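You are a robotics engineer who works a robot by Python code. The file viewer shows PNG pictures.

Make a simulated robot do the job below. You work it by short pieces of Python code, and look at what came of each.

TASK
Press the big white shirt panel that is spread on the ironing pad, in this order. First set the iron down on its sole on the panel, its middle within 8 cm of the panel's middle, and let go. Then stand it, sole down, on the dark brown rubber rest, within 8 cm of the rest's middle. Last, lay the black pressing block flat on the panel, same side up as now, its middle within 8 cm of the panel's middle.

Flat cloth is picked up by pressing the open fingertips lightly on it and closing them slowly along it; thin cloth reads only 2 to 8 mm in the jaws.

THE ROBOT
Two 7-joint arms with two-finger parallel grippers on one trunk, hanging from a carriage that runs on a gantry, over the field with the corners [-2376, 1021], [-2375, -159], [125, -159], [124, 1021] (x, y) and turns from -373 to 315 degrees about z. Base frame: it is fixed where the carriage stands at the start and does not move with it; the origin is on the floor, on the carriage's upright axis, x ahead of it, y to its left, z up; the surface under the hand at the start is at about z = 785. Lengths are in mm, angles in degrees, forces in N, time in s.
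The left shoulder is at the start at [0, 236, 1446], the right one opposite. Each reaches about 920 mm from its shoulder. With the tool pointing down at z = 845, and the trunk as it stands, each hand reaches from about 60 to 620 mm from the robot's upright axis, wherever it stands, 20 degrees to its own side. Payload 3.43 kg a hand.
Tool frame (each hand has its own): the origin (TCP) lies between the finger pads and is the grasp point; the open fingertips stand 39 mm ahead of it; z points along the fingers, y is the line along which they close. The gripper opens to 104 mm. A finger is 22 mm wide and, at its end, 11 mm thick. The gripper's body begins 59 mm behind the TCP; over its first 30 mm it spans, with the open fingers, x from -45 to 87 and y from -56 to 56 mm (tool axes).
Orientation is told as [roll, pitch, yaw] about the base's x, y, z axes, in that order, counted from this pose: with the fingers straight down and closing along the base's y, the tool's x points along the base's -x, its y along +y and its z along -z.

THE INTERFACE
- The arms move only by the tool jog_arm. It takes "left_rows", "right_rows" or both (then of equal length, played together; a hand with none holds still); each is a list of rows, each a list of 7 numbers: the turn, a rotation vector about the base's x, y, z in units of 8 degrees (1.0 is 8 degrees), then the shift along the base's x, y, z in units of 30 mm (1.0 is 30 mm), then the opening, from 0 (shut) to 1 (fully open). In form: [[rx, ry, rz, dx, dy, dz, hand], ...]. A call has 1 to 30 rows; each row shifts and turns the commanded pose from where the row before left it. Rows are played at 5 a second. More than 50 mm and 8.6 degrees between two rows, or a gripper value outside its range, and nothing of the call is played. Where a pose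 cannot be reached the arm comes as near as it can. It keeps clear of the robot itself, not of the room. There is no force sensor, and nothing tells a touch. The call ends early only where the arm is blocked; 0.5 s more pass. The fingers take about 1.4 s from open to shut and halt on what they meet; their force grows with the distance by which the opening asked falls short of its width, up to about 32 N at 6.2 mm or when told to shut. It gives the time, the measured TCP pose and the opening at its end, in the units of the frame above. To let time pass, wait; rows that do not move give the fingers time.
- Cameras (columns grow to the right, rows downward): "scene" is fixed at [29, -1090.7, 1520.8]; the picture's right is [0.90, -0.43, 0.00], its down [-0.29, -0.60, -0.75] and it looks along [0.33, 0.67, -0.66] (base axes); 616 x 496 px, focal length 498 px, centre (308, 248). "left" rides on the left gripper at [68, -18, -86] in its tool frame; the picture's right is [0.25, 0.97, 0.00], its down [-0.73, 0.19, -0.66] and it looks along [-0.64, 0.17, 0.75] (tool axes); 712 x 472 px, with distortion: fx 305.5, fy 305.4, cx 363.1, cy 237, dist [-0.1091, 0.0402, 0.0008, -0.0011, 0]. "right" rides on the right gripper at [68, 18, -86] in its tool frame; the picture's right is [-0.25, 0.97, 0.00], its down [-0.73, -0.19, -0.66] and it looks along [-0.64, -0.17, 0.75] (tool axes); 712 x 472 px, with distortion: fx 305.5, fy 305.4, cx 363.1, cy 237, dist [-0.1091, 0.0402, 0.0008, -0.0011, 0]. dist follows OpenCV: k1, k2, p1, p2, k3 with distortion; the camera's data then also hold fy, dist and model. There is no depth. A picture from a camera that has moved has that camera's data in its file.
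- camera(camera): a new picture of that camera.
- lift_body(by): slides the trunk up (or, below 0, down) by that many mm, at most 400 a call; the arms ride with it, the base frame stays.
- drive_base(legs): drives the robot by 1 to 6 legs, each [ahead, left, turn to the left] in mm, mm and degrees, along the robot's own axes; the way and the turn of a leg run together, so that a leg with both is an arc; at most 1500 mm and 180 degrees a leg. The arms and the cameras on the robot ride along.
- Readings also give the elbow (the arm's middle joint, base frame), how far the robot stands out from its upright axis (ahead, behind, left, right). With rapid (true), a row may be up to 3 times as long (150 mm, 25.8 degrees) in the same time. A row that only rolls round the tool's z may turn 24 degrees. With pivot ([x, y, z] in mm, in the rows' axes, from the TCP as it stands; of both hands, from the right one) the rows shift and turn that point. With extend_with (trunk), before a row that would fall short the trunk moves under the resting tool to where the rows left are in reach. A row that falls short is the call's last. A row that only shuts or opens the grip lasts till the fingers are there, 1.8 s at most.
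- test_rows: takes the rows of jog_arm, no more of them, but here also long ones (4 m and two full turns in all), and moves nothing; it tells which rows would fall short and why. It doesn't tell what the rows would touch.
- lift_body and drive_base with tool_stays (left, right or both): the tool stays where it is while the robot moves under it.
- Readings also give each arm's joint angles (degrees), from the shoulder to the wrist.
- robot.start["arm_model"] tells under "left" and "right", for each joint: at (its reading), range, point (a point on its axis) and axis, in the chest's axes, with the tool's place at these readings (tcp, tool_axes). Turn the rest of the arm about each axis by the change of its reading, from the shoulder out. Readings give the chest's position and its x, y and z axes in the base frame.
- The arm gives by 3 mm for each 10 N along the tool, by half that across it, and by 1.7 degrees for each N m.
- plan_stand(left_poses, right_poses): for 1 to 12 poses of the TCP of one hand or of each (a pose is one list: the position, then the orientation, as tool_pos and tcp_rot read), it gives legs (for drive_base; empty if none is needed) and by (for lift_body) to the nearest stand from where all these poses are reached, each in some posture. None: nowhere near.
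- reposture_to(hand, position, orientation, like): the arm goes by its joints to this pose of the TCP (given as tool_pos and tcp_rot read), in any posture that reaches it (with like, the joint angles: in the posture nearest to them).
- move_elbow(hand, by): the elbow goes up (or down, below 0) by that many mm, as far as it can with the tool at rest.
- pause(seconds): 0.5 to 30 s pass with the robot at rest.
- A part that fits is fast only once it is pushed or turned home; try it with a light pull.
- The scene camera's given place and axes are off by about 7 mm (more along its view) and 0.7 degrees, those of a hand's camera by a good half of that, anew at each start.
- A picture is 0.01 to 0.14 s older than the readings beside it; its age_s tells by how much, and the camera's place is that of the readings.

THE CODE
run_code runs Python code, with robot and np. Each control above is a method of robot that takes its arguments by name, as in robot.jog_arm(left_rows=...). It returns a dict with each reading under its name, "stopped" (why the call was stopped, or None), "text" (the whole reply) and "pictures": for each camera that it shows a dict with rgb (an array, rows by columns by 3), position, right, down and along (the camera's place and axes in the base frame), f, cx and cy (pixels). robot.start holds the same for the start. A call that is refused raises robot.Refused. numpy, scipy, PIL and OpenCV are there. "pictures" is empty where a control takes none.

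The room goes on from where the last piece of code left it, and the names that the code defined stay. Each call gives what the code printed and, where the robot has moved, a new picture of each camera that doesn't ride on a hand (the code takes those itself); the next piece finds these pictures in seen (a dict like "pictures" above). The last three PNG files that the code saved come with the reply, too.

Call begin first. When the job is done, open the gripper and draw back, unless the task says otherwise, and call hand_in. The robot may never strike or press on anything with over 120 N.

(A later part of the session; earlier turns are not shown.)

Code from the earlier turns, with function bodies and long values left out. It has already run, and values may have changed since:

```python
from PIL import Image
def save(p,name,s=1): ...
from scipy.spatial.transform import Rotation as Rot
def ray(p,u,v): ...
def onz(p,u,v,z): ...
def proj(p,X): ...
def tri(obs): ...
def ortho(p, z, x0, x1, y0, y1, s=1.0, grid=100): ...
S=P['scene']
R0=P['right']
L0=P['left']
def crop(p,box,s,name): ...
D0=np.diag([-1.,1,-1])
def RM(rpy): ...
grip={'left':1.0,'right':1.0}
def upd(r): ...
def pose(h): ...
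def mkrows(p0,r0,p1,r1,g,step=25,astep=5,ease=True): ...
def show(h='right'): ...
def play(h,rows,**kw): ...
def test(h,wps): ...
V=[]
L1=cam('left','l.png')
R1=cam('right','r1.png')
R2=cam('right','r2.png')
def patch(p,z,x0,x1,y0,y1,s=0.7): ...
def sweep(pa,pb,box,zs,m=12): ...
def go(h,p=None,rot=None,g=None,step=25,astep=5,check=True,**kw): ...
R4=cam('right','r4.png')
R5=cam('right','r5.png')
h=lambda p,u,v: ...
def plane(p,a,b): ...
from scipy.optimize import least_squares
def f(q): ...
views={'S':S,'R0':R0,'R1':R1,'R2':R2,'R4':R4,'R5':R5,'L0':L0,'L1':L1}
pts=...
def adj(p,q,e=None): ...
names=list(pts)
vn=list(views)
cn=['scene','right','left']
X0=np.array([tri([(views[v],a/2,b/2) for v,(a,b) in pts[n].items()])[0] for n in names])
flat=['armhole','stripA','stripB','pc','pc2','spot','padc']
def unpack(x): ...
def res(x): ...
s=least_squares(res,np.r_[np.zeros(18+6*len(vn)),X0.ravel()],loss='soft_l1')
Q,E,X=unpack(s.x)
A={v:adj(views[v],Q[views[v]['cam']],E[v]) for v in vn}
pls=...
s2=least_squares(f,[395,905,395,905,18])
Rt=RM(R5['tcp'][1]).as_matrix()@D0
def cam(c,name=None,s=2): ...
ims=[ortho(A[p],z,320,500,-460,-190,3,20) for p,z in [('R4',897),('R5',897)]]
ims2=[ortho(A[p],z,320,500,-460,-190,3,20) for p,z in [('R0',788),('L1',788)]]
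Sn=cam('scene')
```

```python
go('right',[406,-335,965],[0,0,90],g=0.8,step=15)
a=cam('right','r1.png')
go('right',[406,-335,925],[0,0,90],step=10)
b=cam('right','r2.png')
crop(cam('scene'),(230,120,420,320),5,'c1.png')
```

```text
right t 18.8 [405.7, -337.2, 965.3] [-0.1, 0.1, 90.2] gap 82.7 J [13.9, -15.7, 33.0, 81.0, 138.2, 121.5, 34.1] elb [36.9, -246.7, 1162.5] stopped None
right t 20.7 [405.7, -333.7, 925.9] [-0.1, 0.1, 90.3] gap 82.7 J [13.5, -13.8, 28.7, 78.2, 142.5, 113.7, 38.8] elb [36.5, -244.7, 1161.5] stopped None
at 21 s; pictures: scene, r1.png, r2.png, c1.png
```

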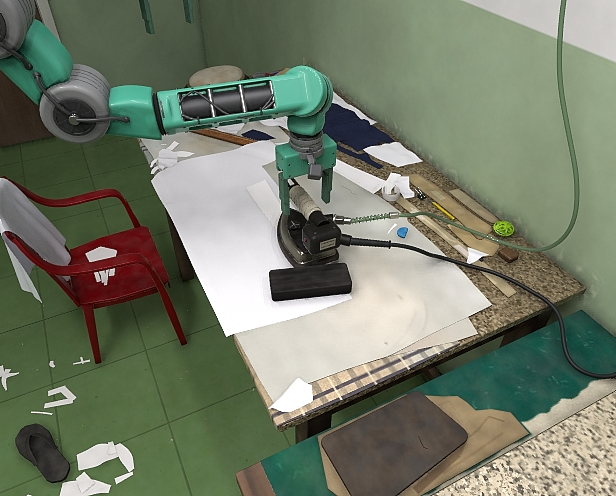

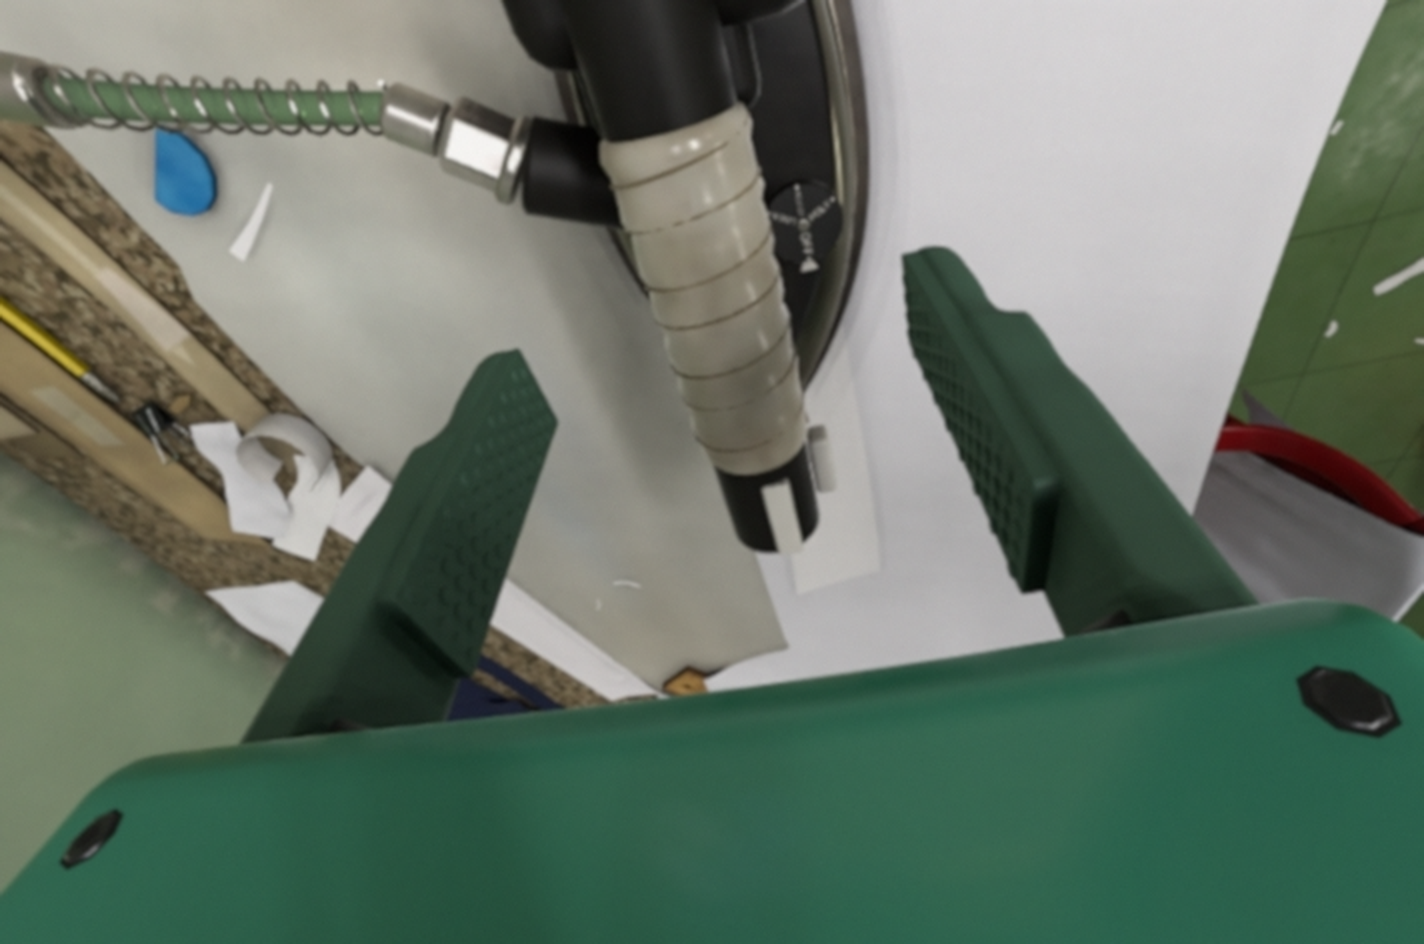

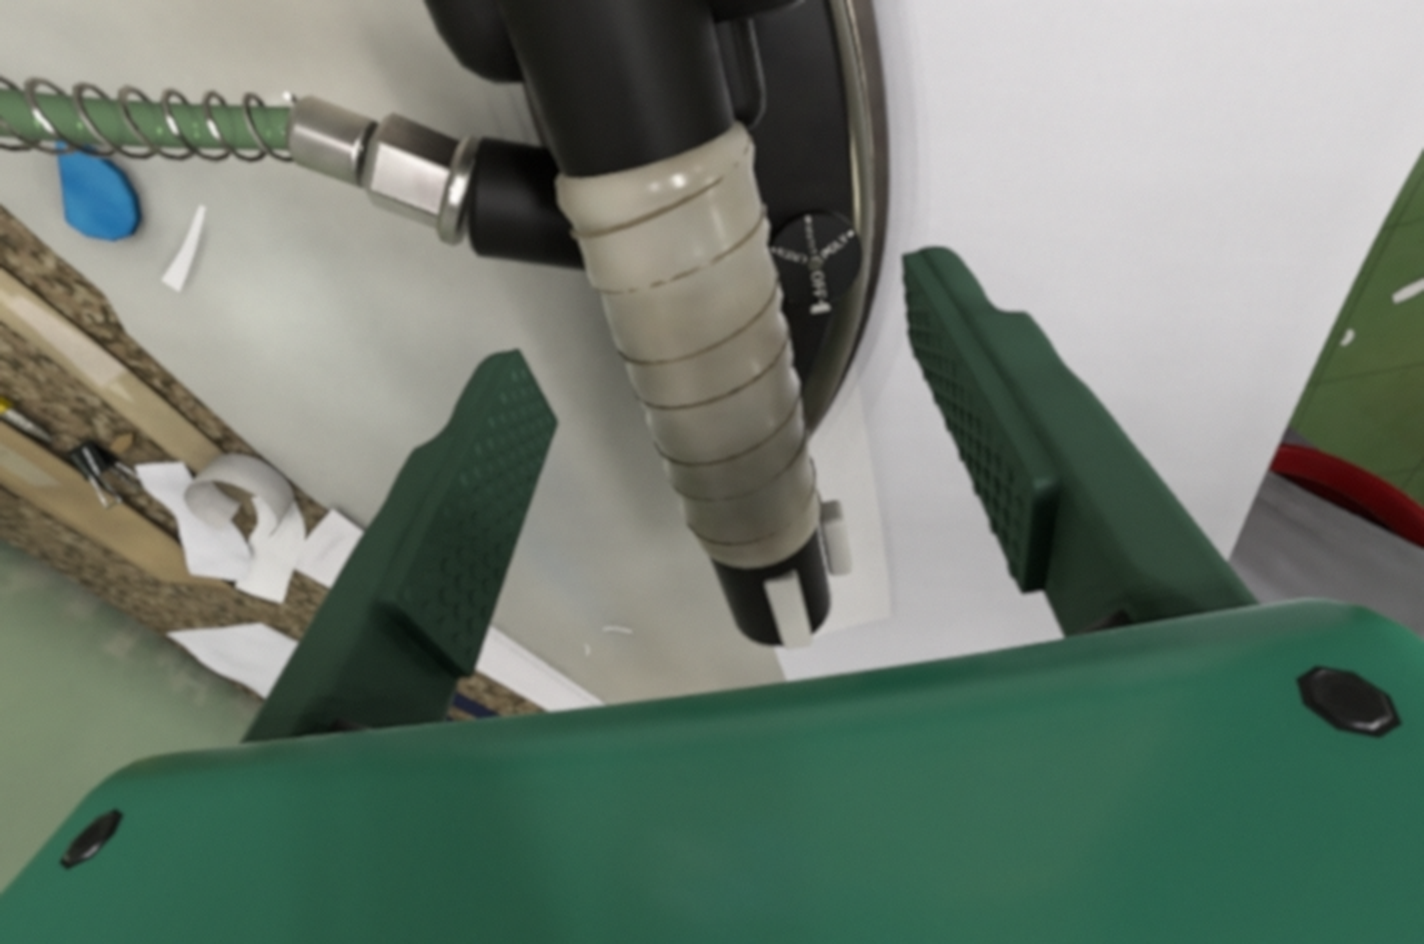

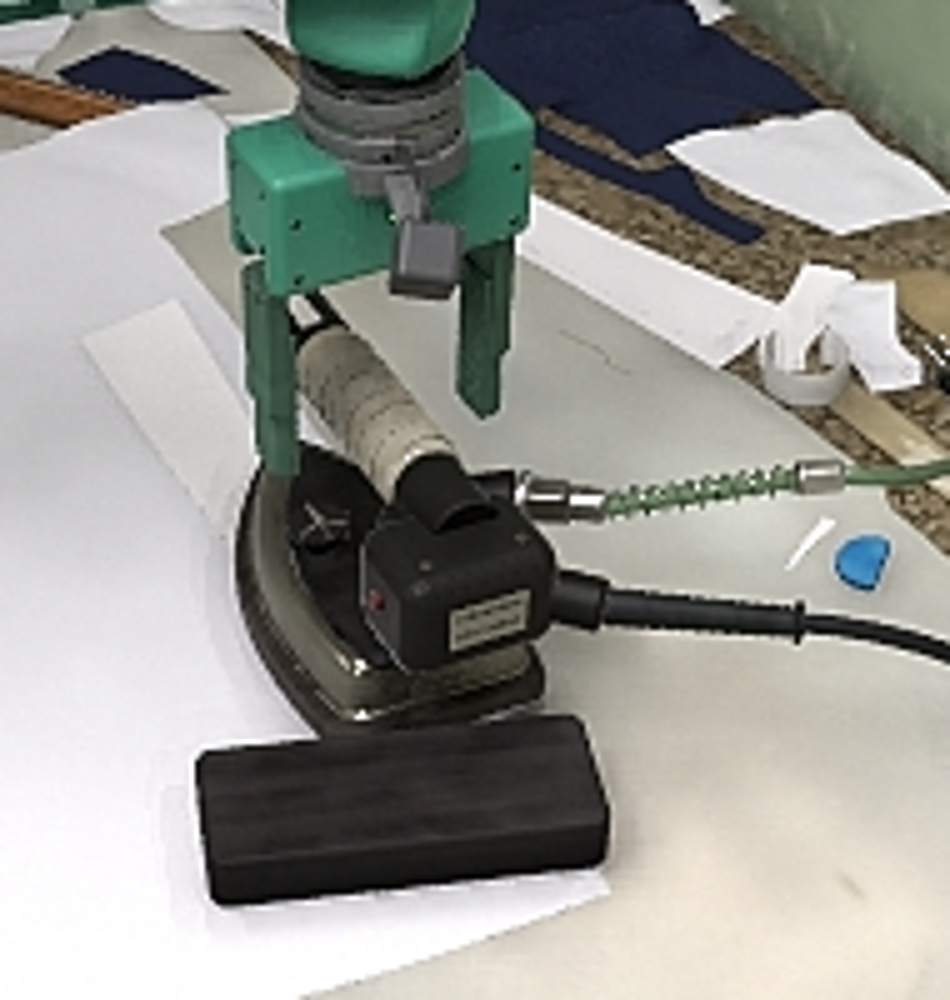

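```python
print('dial',tri([h(a,803,221),h(b,815,260),h(A['R0'],742,367),h(A['R1'],1206,89)]))
print('boss corner',tri([h(a,524,212),h(b,474,254),h(A['R5'],504,166)]))
print('ws',tri([h(a,776,484),h(b,781,577),h(A['R0'],858,442)]))
pls=[plane(a,(604,170),(700,440)),plane(a,(753,140),(806,430)),plane(b,(565,215),(690,520)),plane(b,(757,180),(817,500)),plane(A['R0'],(672,438),(838,405)),plane(A['R0'],(686,493),(848,460))]
s2=least_squares(f,[395,905,395,905,18]);print(s2.x,s2.fun)
Image.fromarray(np.hstack([ortho(b,z,340,480,-420,-260,4,20) for z in (897,868)])).save('o1.png')
```

```text
dial (array([ 379.2, -330.7,  849.7]), [1.9, 1.3, 0.5, 0.5])
boss corner (array([ 456.5, -362.5,  874.7]), [1.7, 0.9, 0.8])
ws (array([ 403.6, -274.2,  910. ]), [1.4, 1.0, 0.4])
[405.9 897.8 408.1 894.3  16.8] [ 0.7 -0.2  0.8  0.2  1.   0.5  0.3  0.1 -0.2 -1.2 -0.9 -1.2]
at 21 s; pictures: o1.png
```

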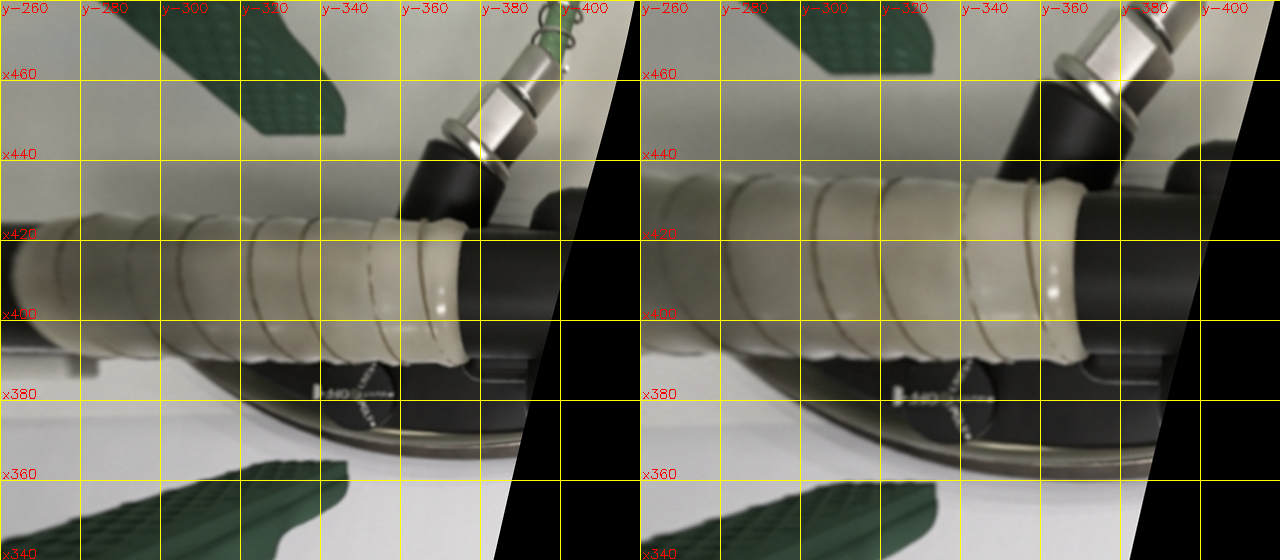

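```python
def setgrip(hh,g,n=6):
    g0=grip[hh];rows=[[0,0,0,0,0,0,float(g0+(g-g0)*(i+1)/n)] for i in range(n)]
    grip[hh]=g;r=play(hh,rows+[[0,0,0,0,0,0,g]]*2);show(hh);return r
go('right',[406.5,-333.5,911],[0,0,90],step=7)
setgrip('right',0.4,3)
setgrip('right',0.0,5)
G0=cam('right','r1.png');gp=pose('right')
p,r=pose('right')
go('right',p+[0,0,28],r,step=5)
G1=cam('right','r2.png')
crop(cam('scene'),(230,120,420,320),5,'c1.png')
```

```text
right t 22.3 [406.6, -333.9, 911.4] [0.3, -0.2, 89.7] gap 82.7 J [13.7, -12.4, 27.2, 76.3, 143.8, 111.4, 40.3] elb [39.4, -244.0, 1154.9] stopped None
right t 24.3 [406.5, -334.3, 911.4] [0.2, -0.5, 89.9] gap 41.0 J [13.9, -12.4, 27.1, 76.4, 144.2, 111.3, 40.1] elb [38.9, -245.2, 1156.1] stopped None
right t 26.7 [406.8, -334.3, 911.3] [0.2, -0.5, 89.6] gap 31.6 J [13.9, -12.4, 27.1, 76.3, 144.2, 111.3, 40.3] elb [41.7, -245.5, 1159.8] stopped None
right t 29.7 [407.5, -335.6, 939.6] [0.3, -0.3, 89.7] gap 31.6 J [14.0, -13.5, 30.0, 78.4, 141.0, 117.0, 37.1] elb [43.3, -247.7, 1160.4] stopped None
at 30 s; pictures: scene, r1.png, r2.png, c1.png
```

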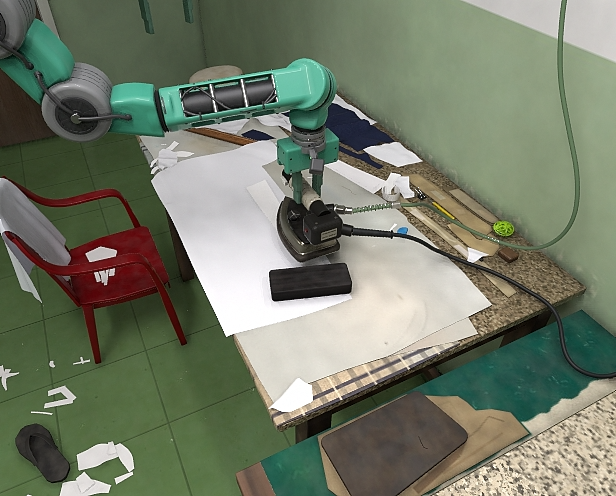

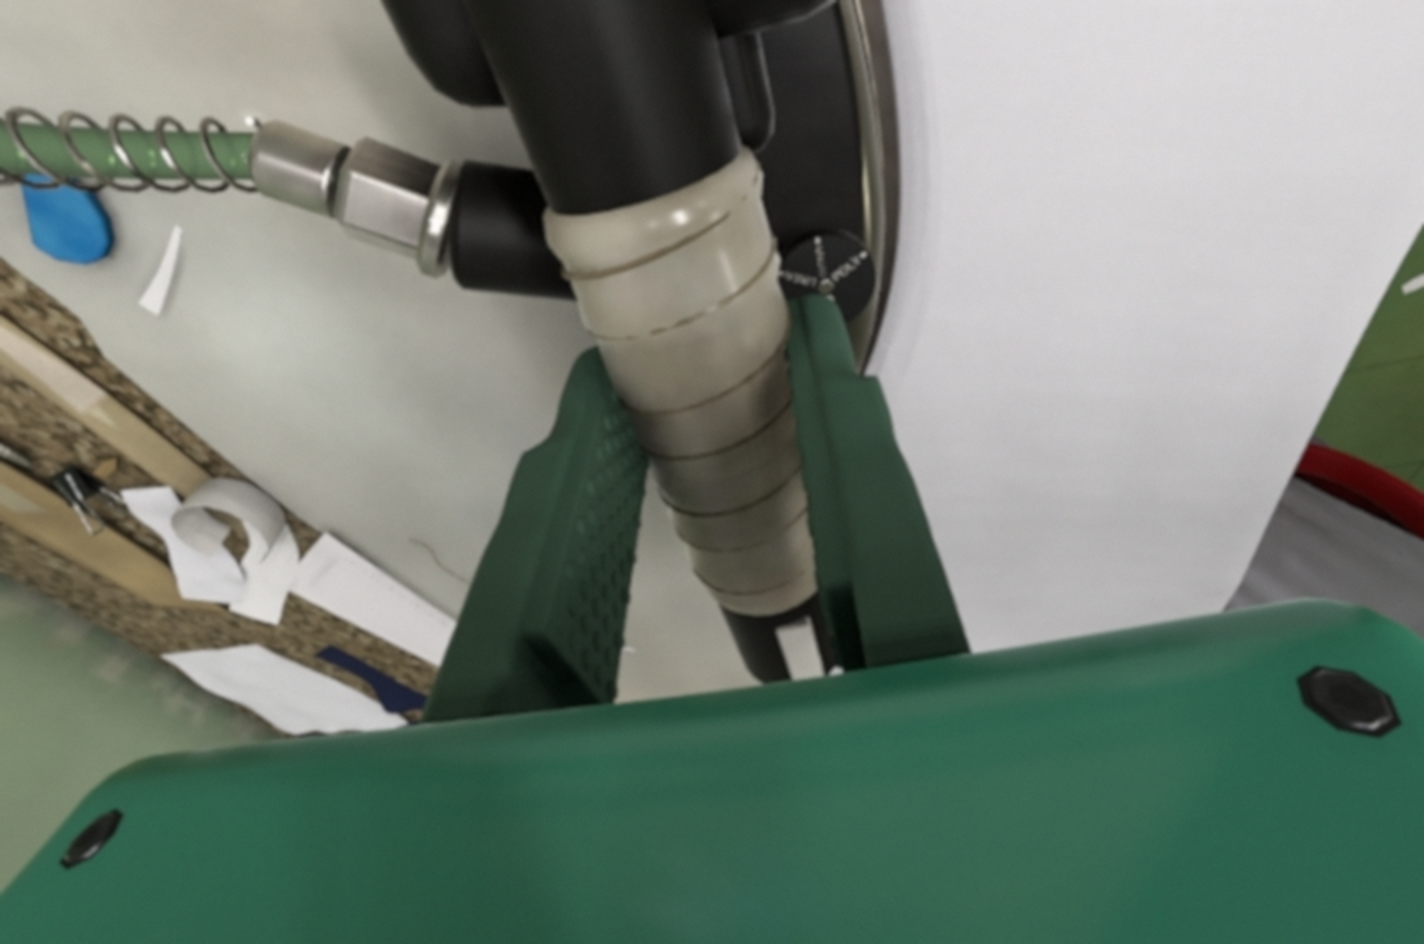

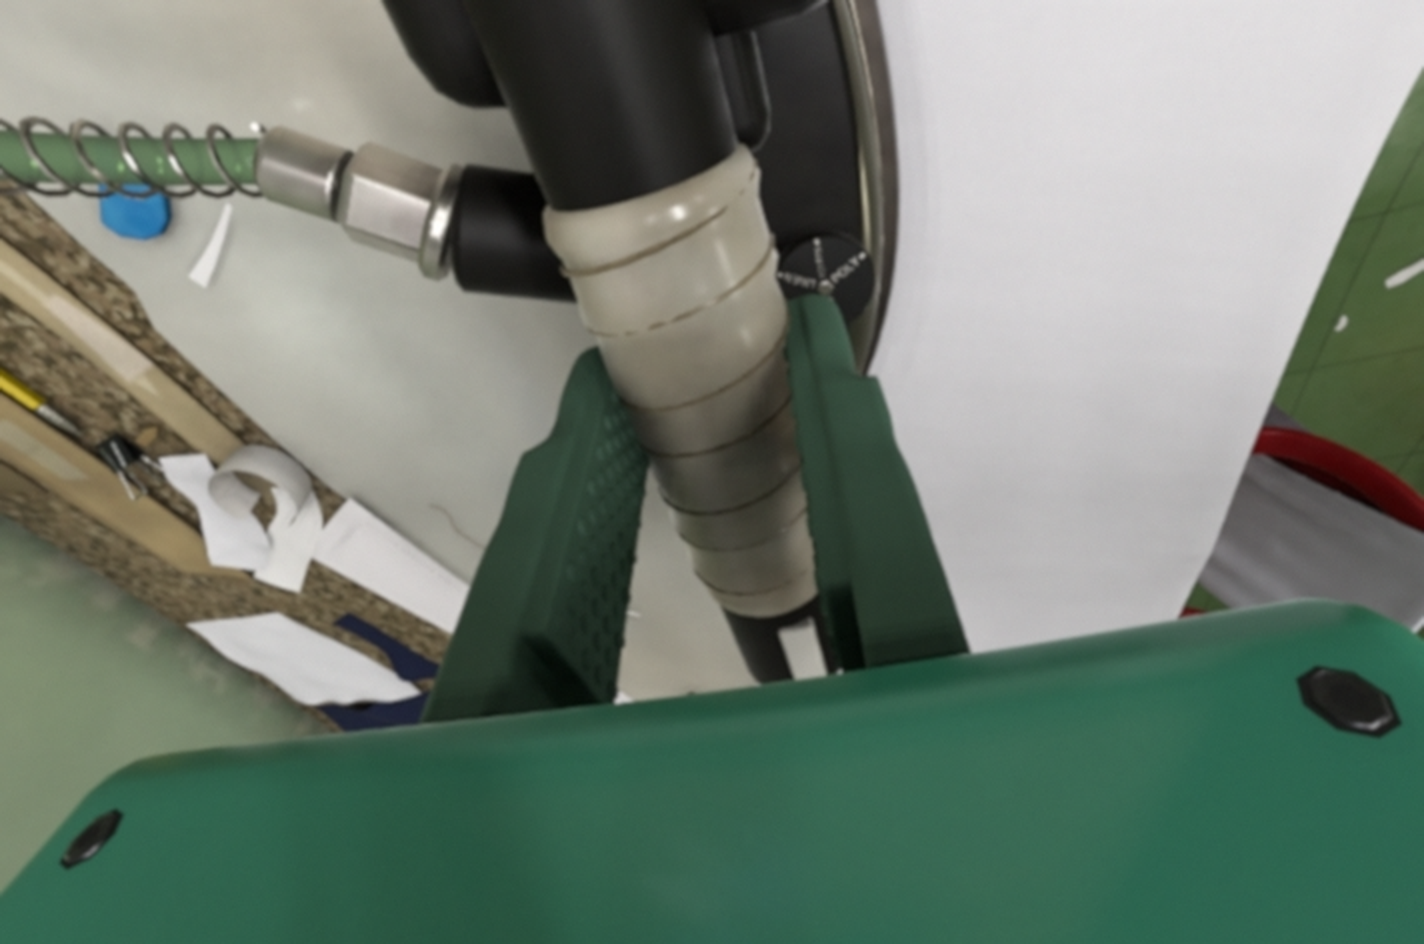

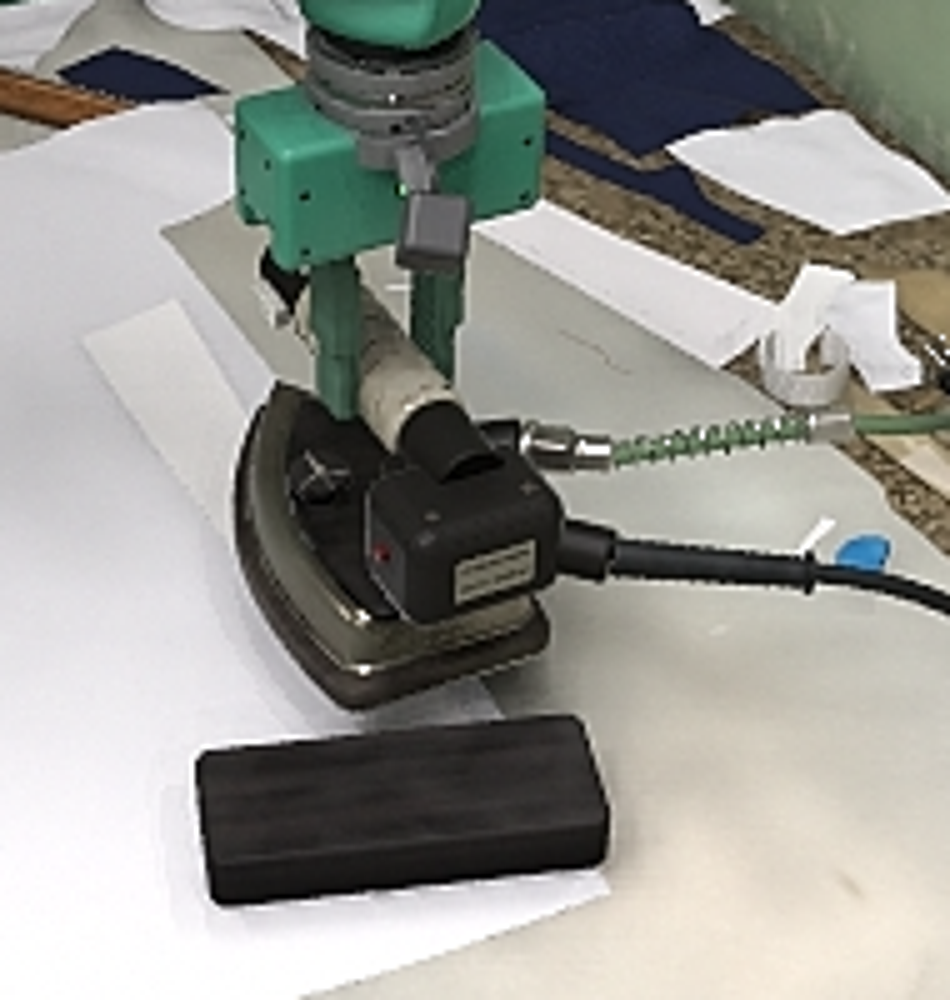

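```python
go('right',[406,-330,985],gp[1],step=8)
go('right',[360,-270,985],gp[1],step=12)
save(cam('scene'),'s1.png',2)
go('right',[316,-210,980],gp[1],step=12)
G2=cam('right','r2.png')
save(cam('scene'),'s2.png',2)
```

```text
right t 31.7 [407.6, -328.4, 984.5] [0.2, -0.6, 89.6] gap 31.6 J [13.2, -16.0, 34.9, 82.0, 135.8, 126.3, 32.7] elb [43.9, -246.5, 1165.7] stopped None
right t 34.2 [358.0, -272.0, 986.4] [0.2, -0.5, 89.5] gap 31.6 J [5.9, -27.3, 35.3, 93.4, 135.2, 127.1, 39.5] elb [-13.5, -232.6, 1162.4] stopped None
right t 37.3 [317.1, -209.9, 977.5] [0.1, -0.5, 89.8] gap 31.6 J [-4.5, -34.3, 32.8, 101.4, 137.0, 124.3, 51.3] elb [-58.9, -240.3, 1166.6] stopped None
at 37 s; pictures: scene, s1.png, r2.png, s2.png
```

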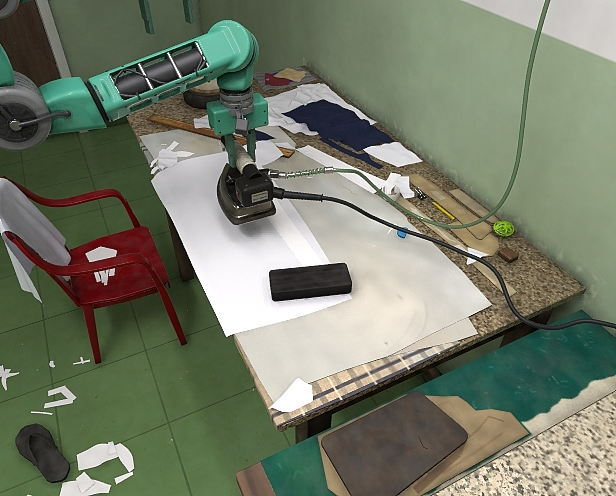

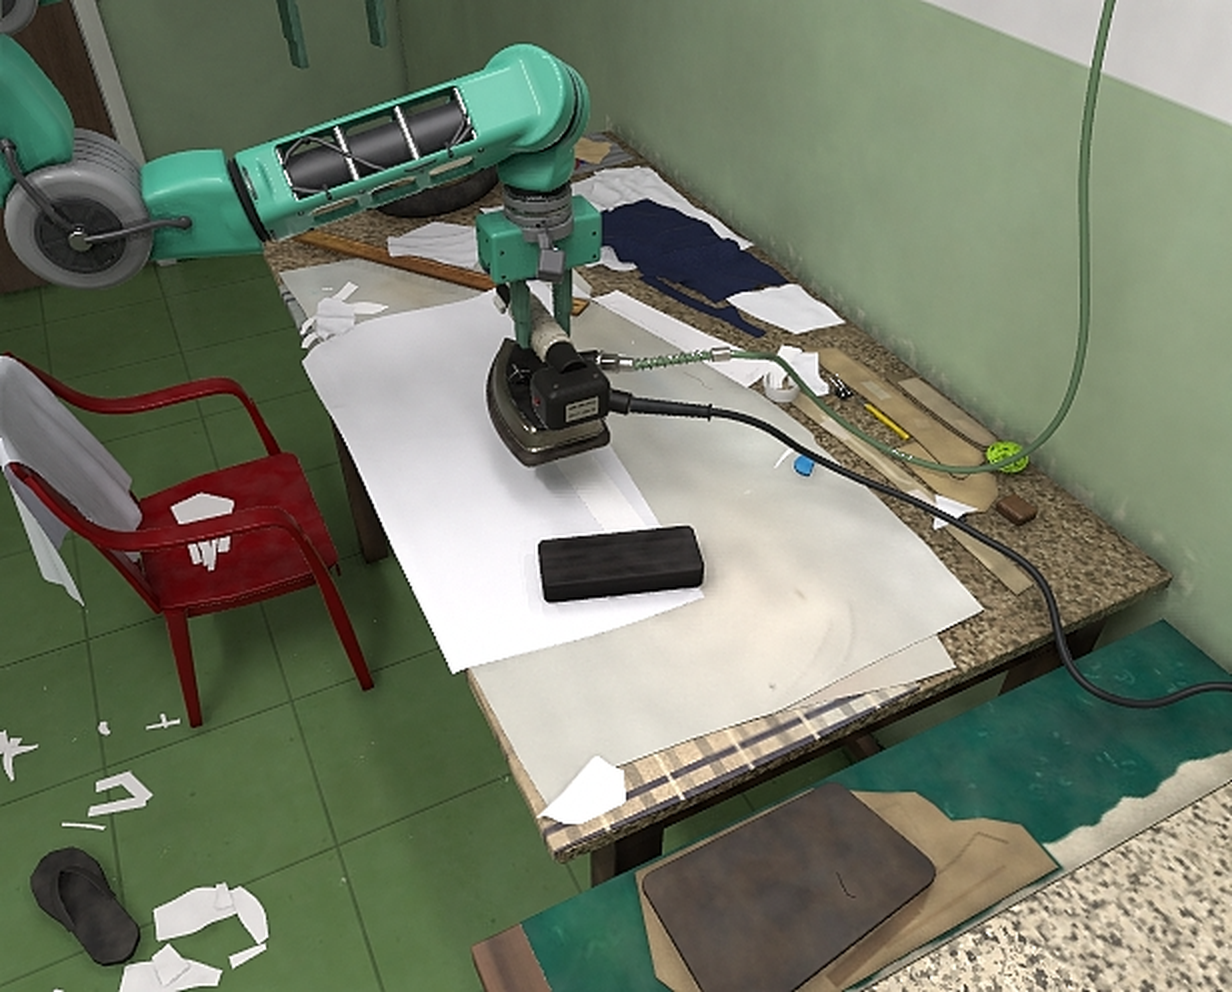

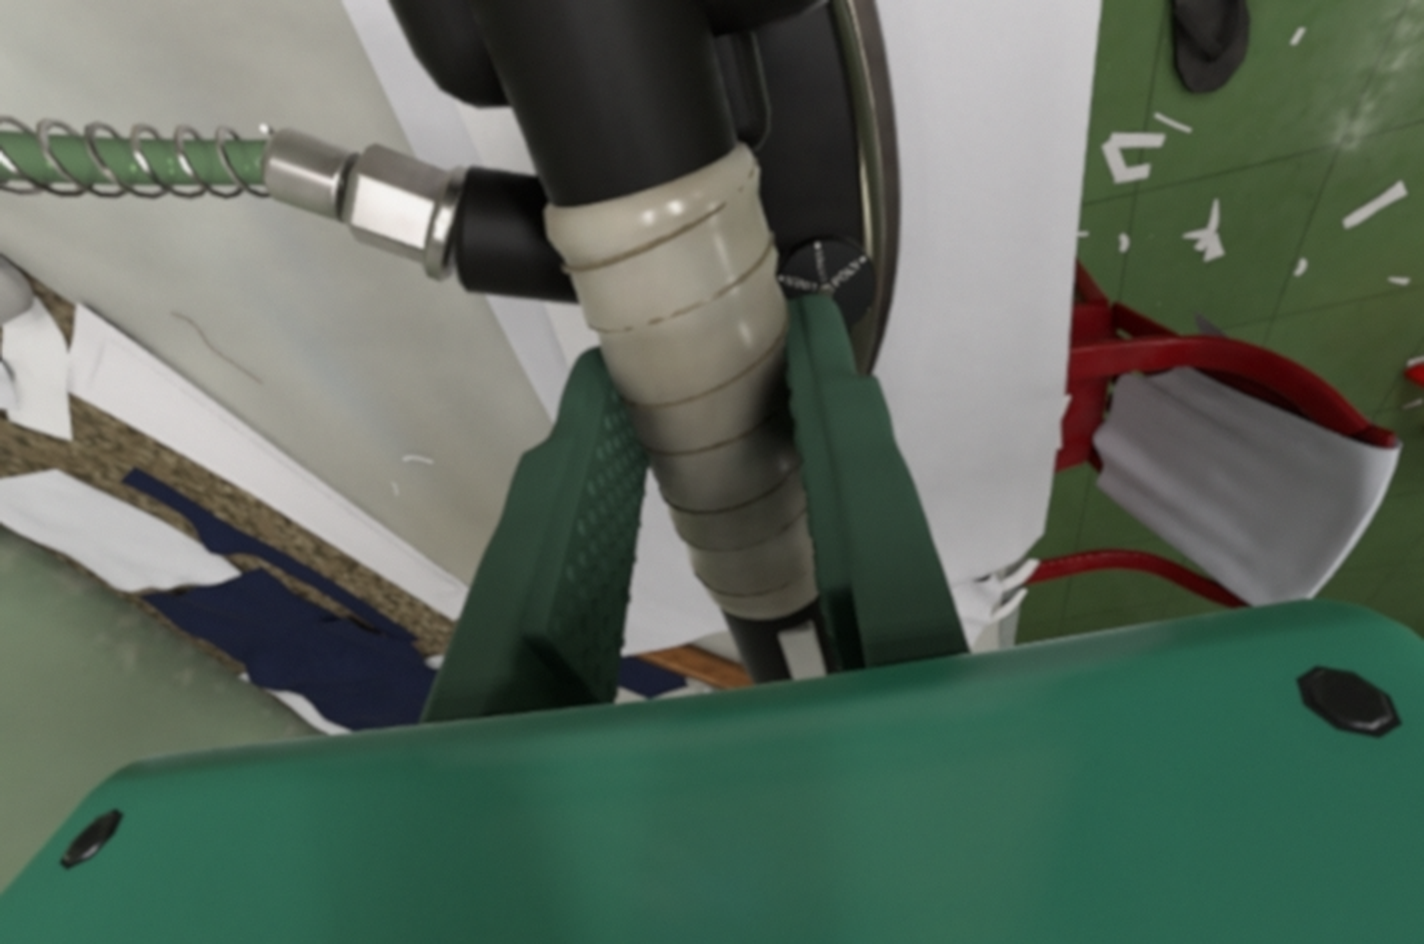

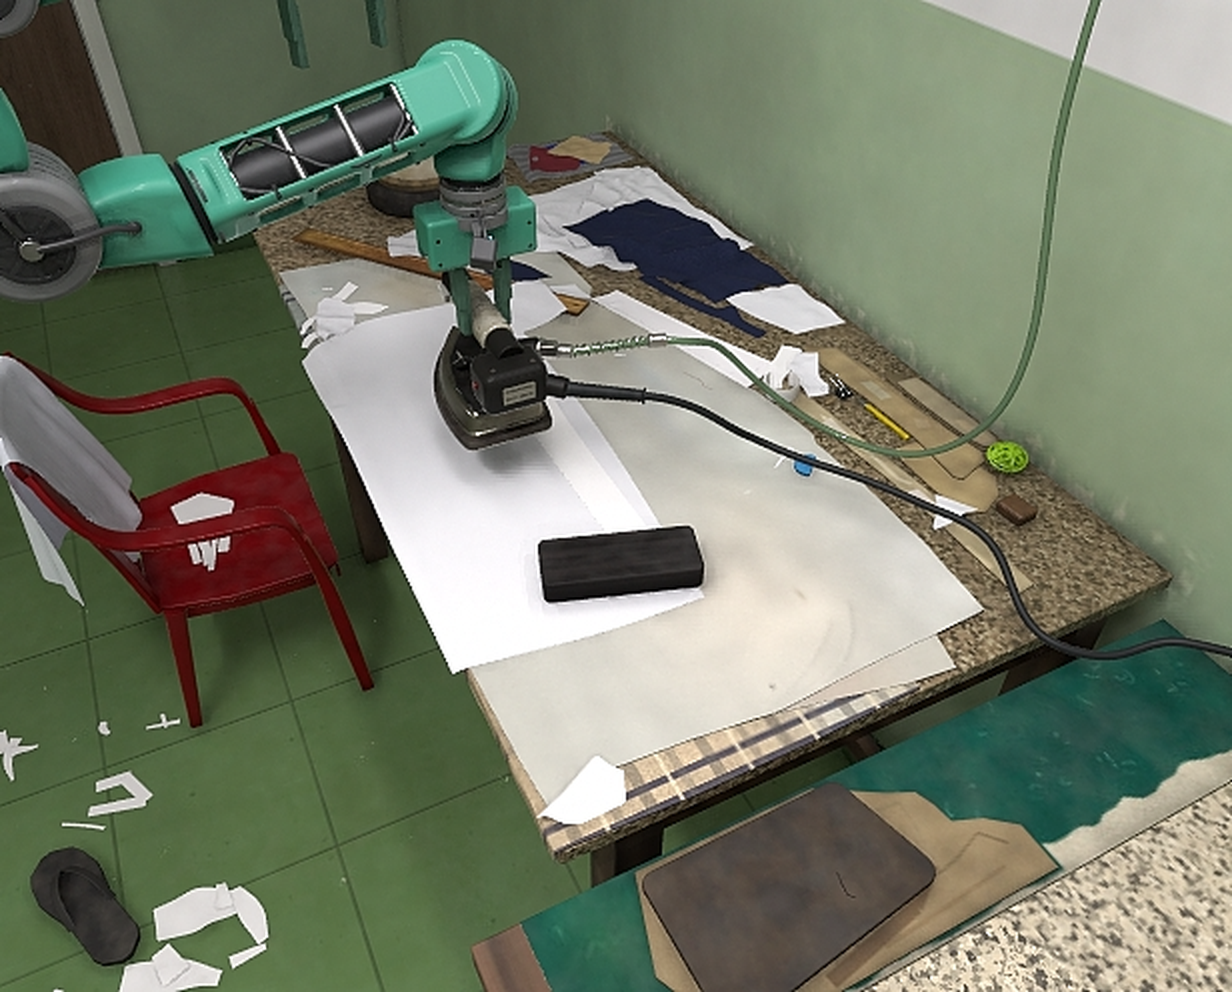

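```python
go('right',[316,-209,925],gp[1],step=8)
G3=cam('right')
go('right',[316,-209,909.5],gp[1],step=3)
G4=cam('right','r2.png')
crop(cam('scene'),(190,110,430,320),5,'c1.png')
```

```text
right t 39.5 [315.8, -208.2, 924.7] [0.2, -0.3, 89.4] gap 31.6 J [-4.7, -31.7, 27.0, 97.2, 143.1, 113.3, 57.9] elb [-59.7, -240.2, 1156.8] stopped None
right t 41.7 [316.5, -208.1, 913.7] [0.2, -0.2, 89.6] gap 31.6 J [-4.8, -30.7, 26.0, 95.9, 144.1, 111.4, 58.9] elb [-60.8, -239.3, 1157.1] stopped None
at 42 s; pictures: scene, r2.png, c1.png
```

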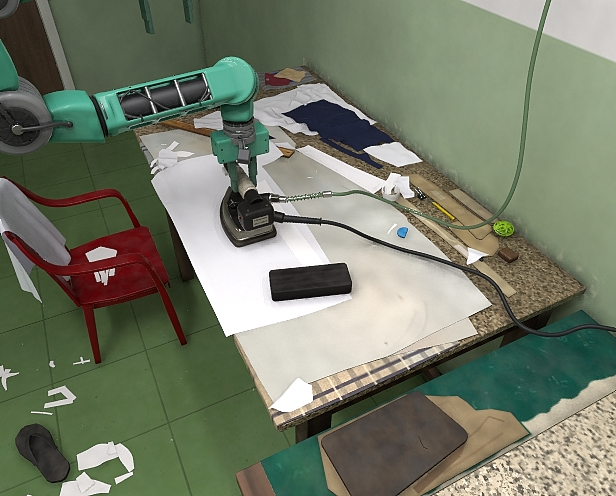

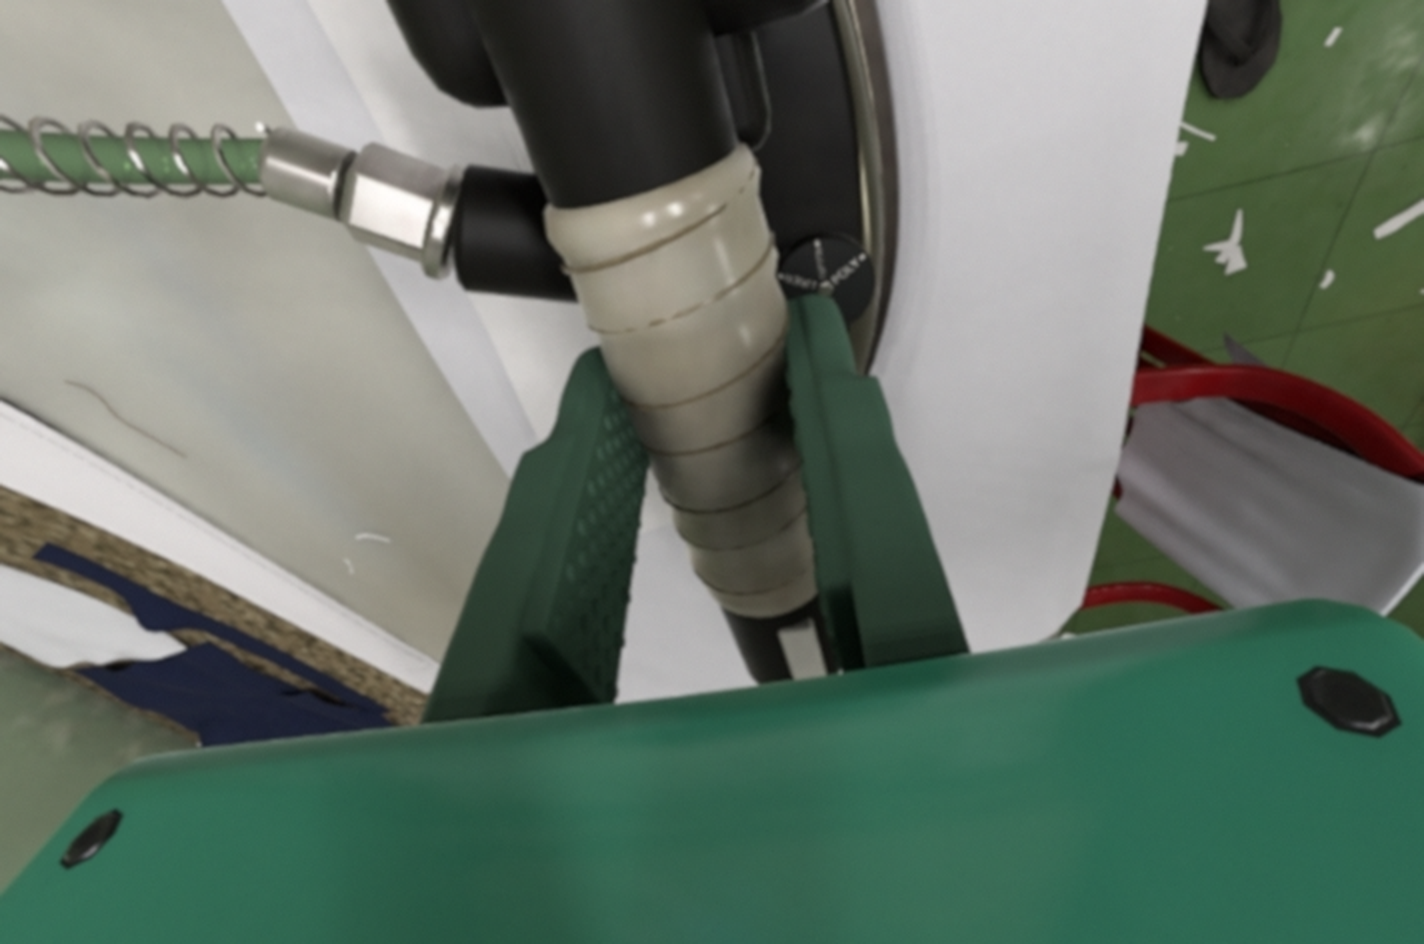

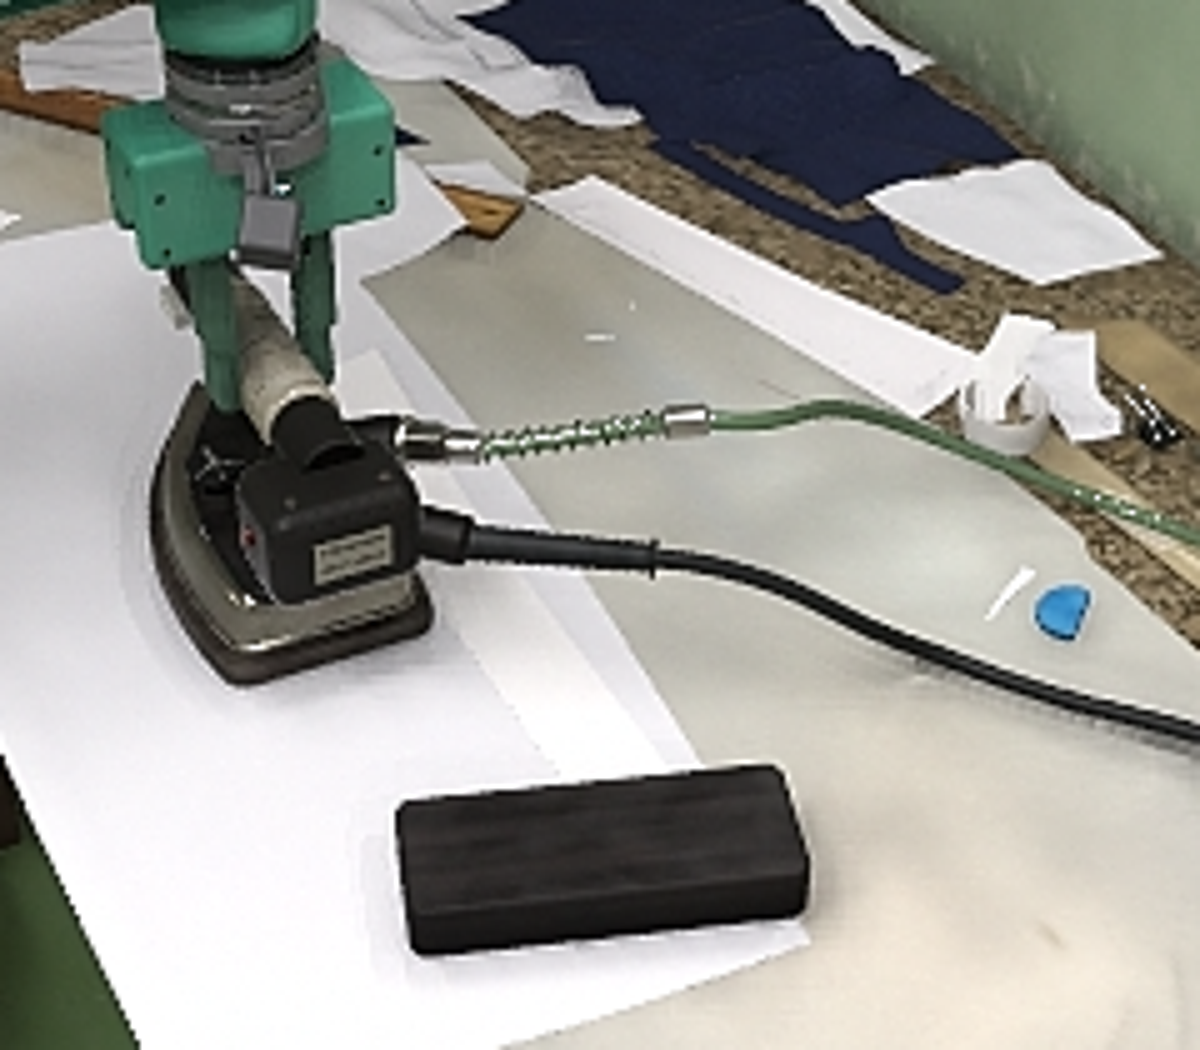

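```python
play('right',[[0,0,0,0,0,-1.5/30,0]]);show()
setgrip('right',0.33,2)
setgrip('right',0.8,5)
p,r=pose('right')
go('right',[p[0],p[1],1030],[0,0,90],step=15)
upd(robot.pause(seconds=3))
H1=cam('right','r2.png')
Sn=cam('scene')
H2=cam('left','l.png')
Image.fromarray(np.vstack([ortho(Sn,786,100,560,-600,200,1.4,50),ortho(H2,786,100,560,-600,200,1.4,50)])).save('o2.png')
```

```text
right t 42.6 [316.3, -208.5, 910.7] [0.2, -0.4, 89.9] gap 31.6 J [-4.6, -30.6, 25.9, 95.7, 144.3, 111.2, 58.7] elb [-60.8, -239.3, 1157.1] stopped None
right t 44.4 [316.6, -208.8, 908.8] [0.0, -0.7, 89.9] gap 34.3 J [-4.4, -30.8, 25.4, 95.8, 145.3, 110.0, 59.0] elb [-58.9, -243.1, 1156.8] stopped None
right t 47.2 [316.5, -208.7, 908.3] [0.0, -0.7, 89.9] gap 83.0 J [-4.4, -30.7, 25.4, 95.7, 145.3, 109.9, 59.1] elb [-58.9, -243.1, 1156.8] stopped None
right t 50.1 [316.1, -207.8, 1029.5] [0.2, 0.0, 89.8] gap 83.0 J [-5.2, -36.9, 39.1, 104.5, 128.8, 136.2, 44.2] elb [-52.7, -240.0, 1169.5] stopped None
at 53 s; pictures: scene, r2.png, l.png, o2.png
```

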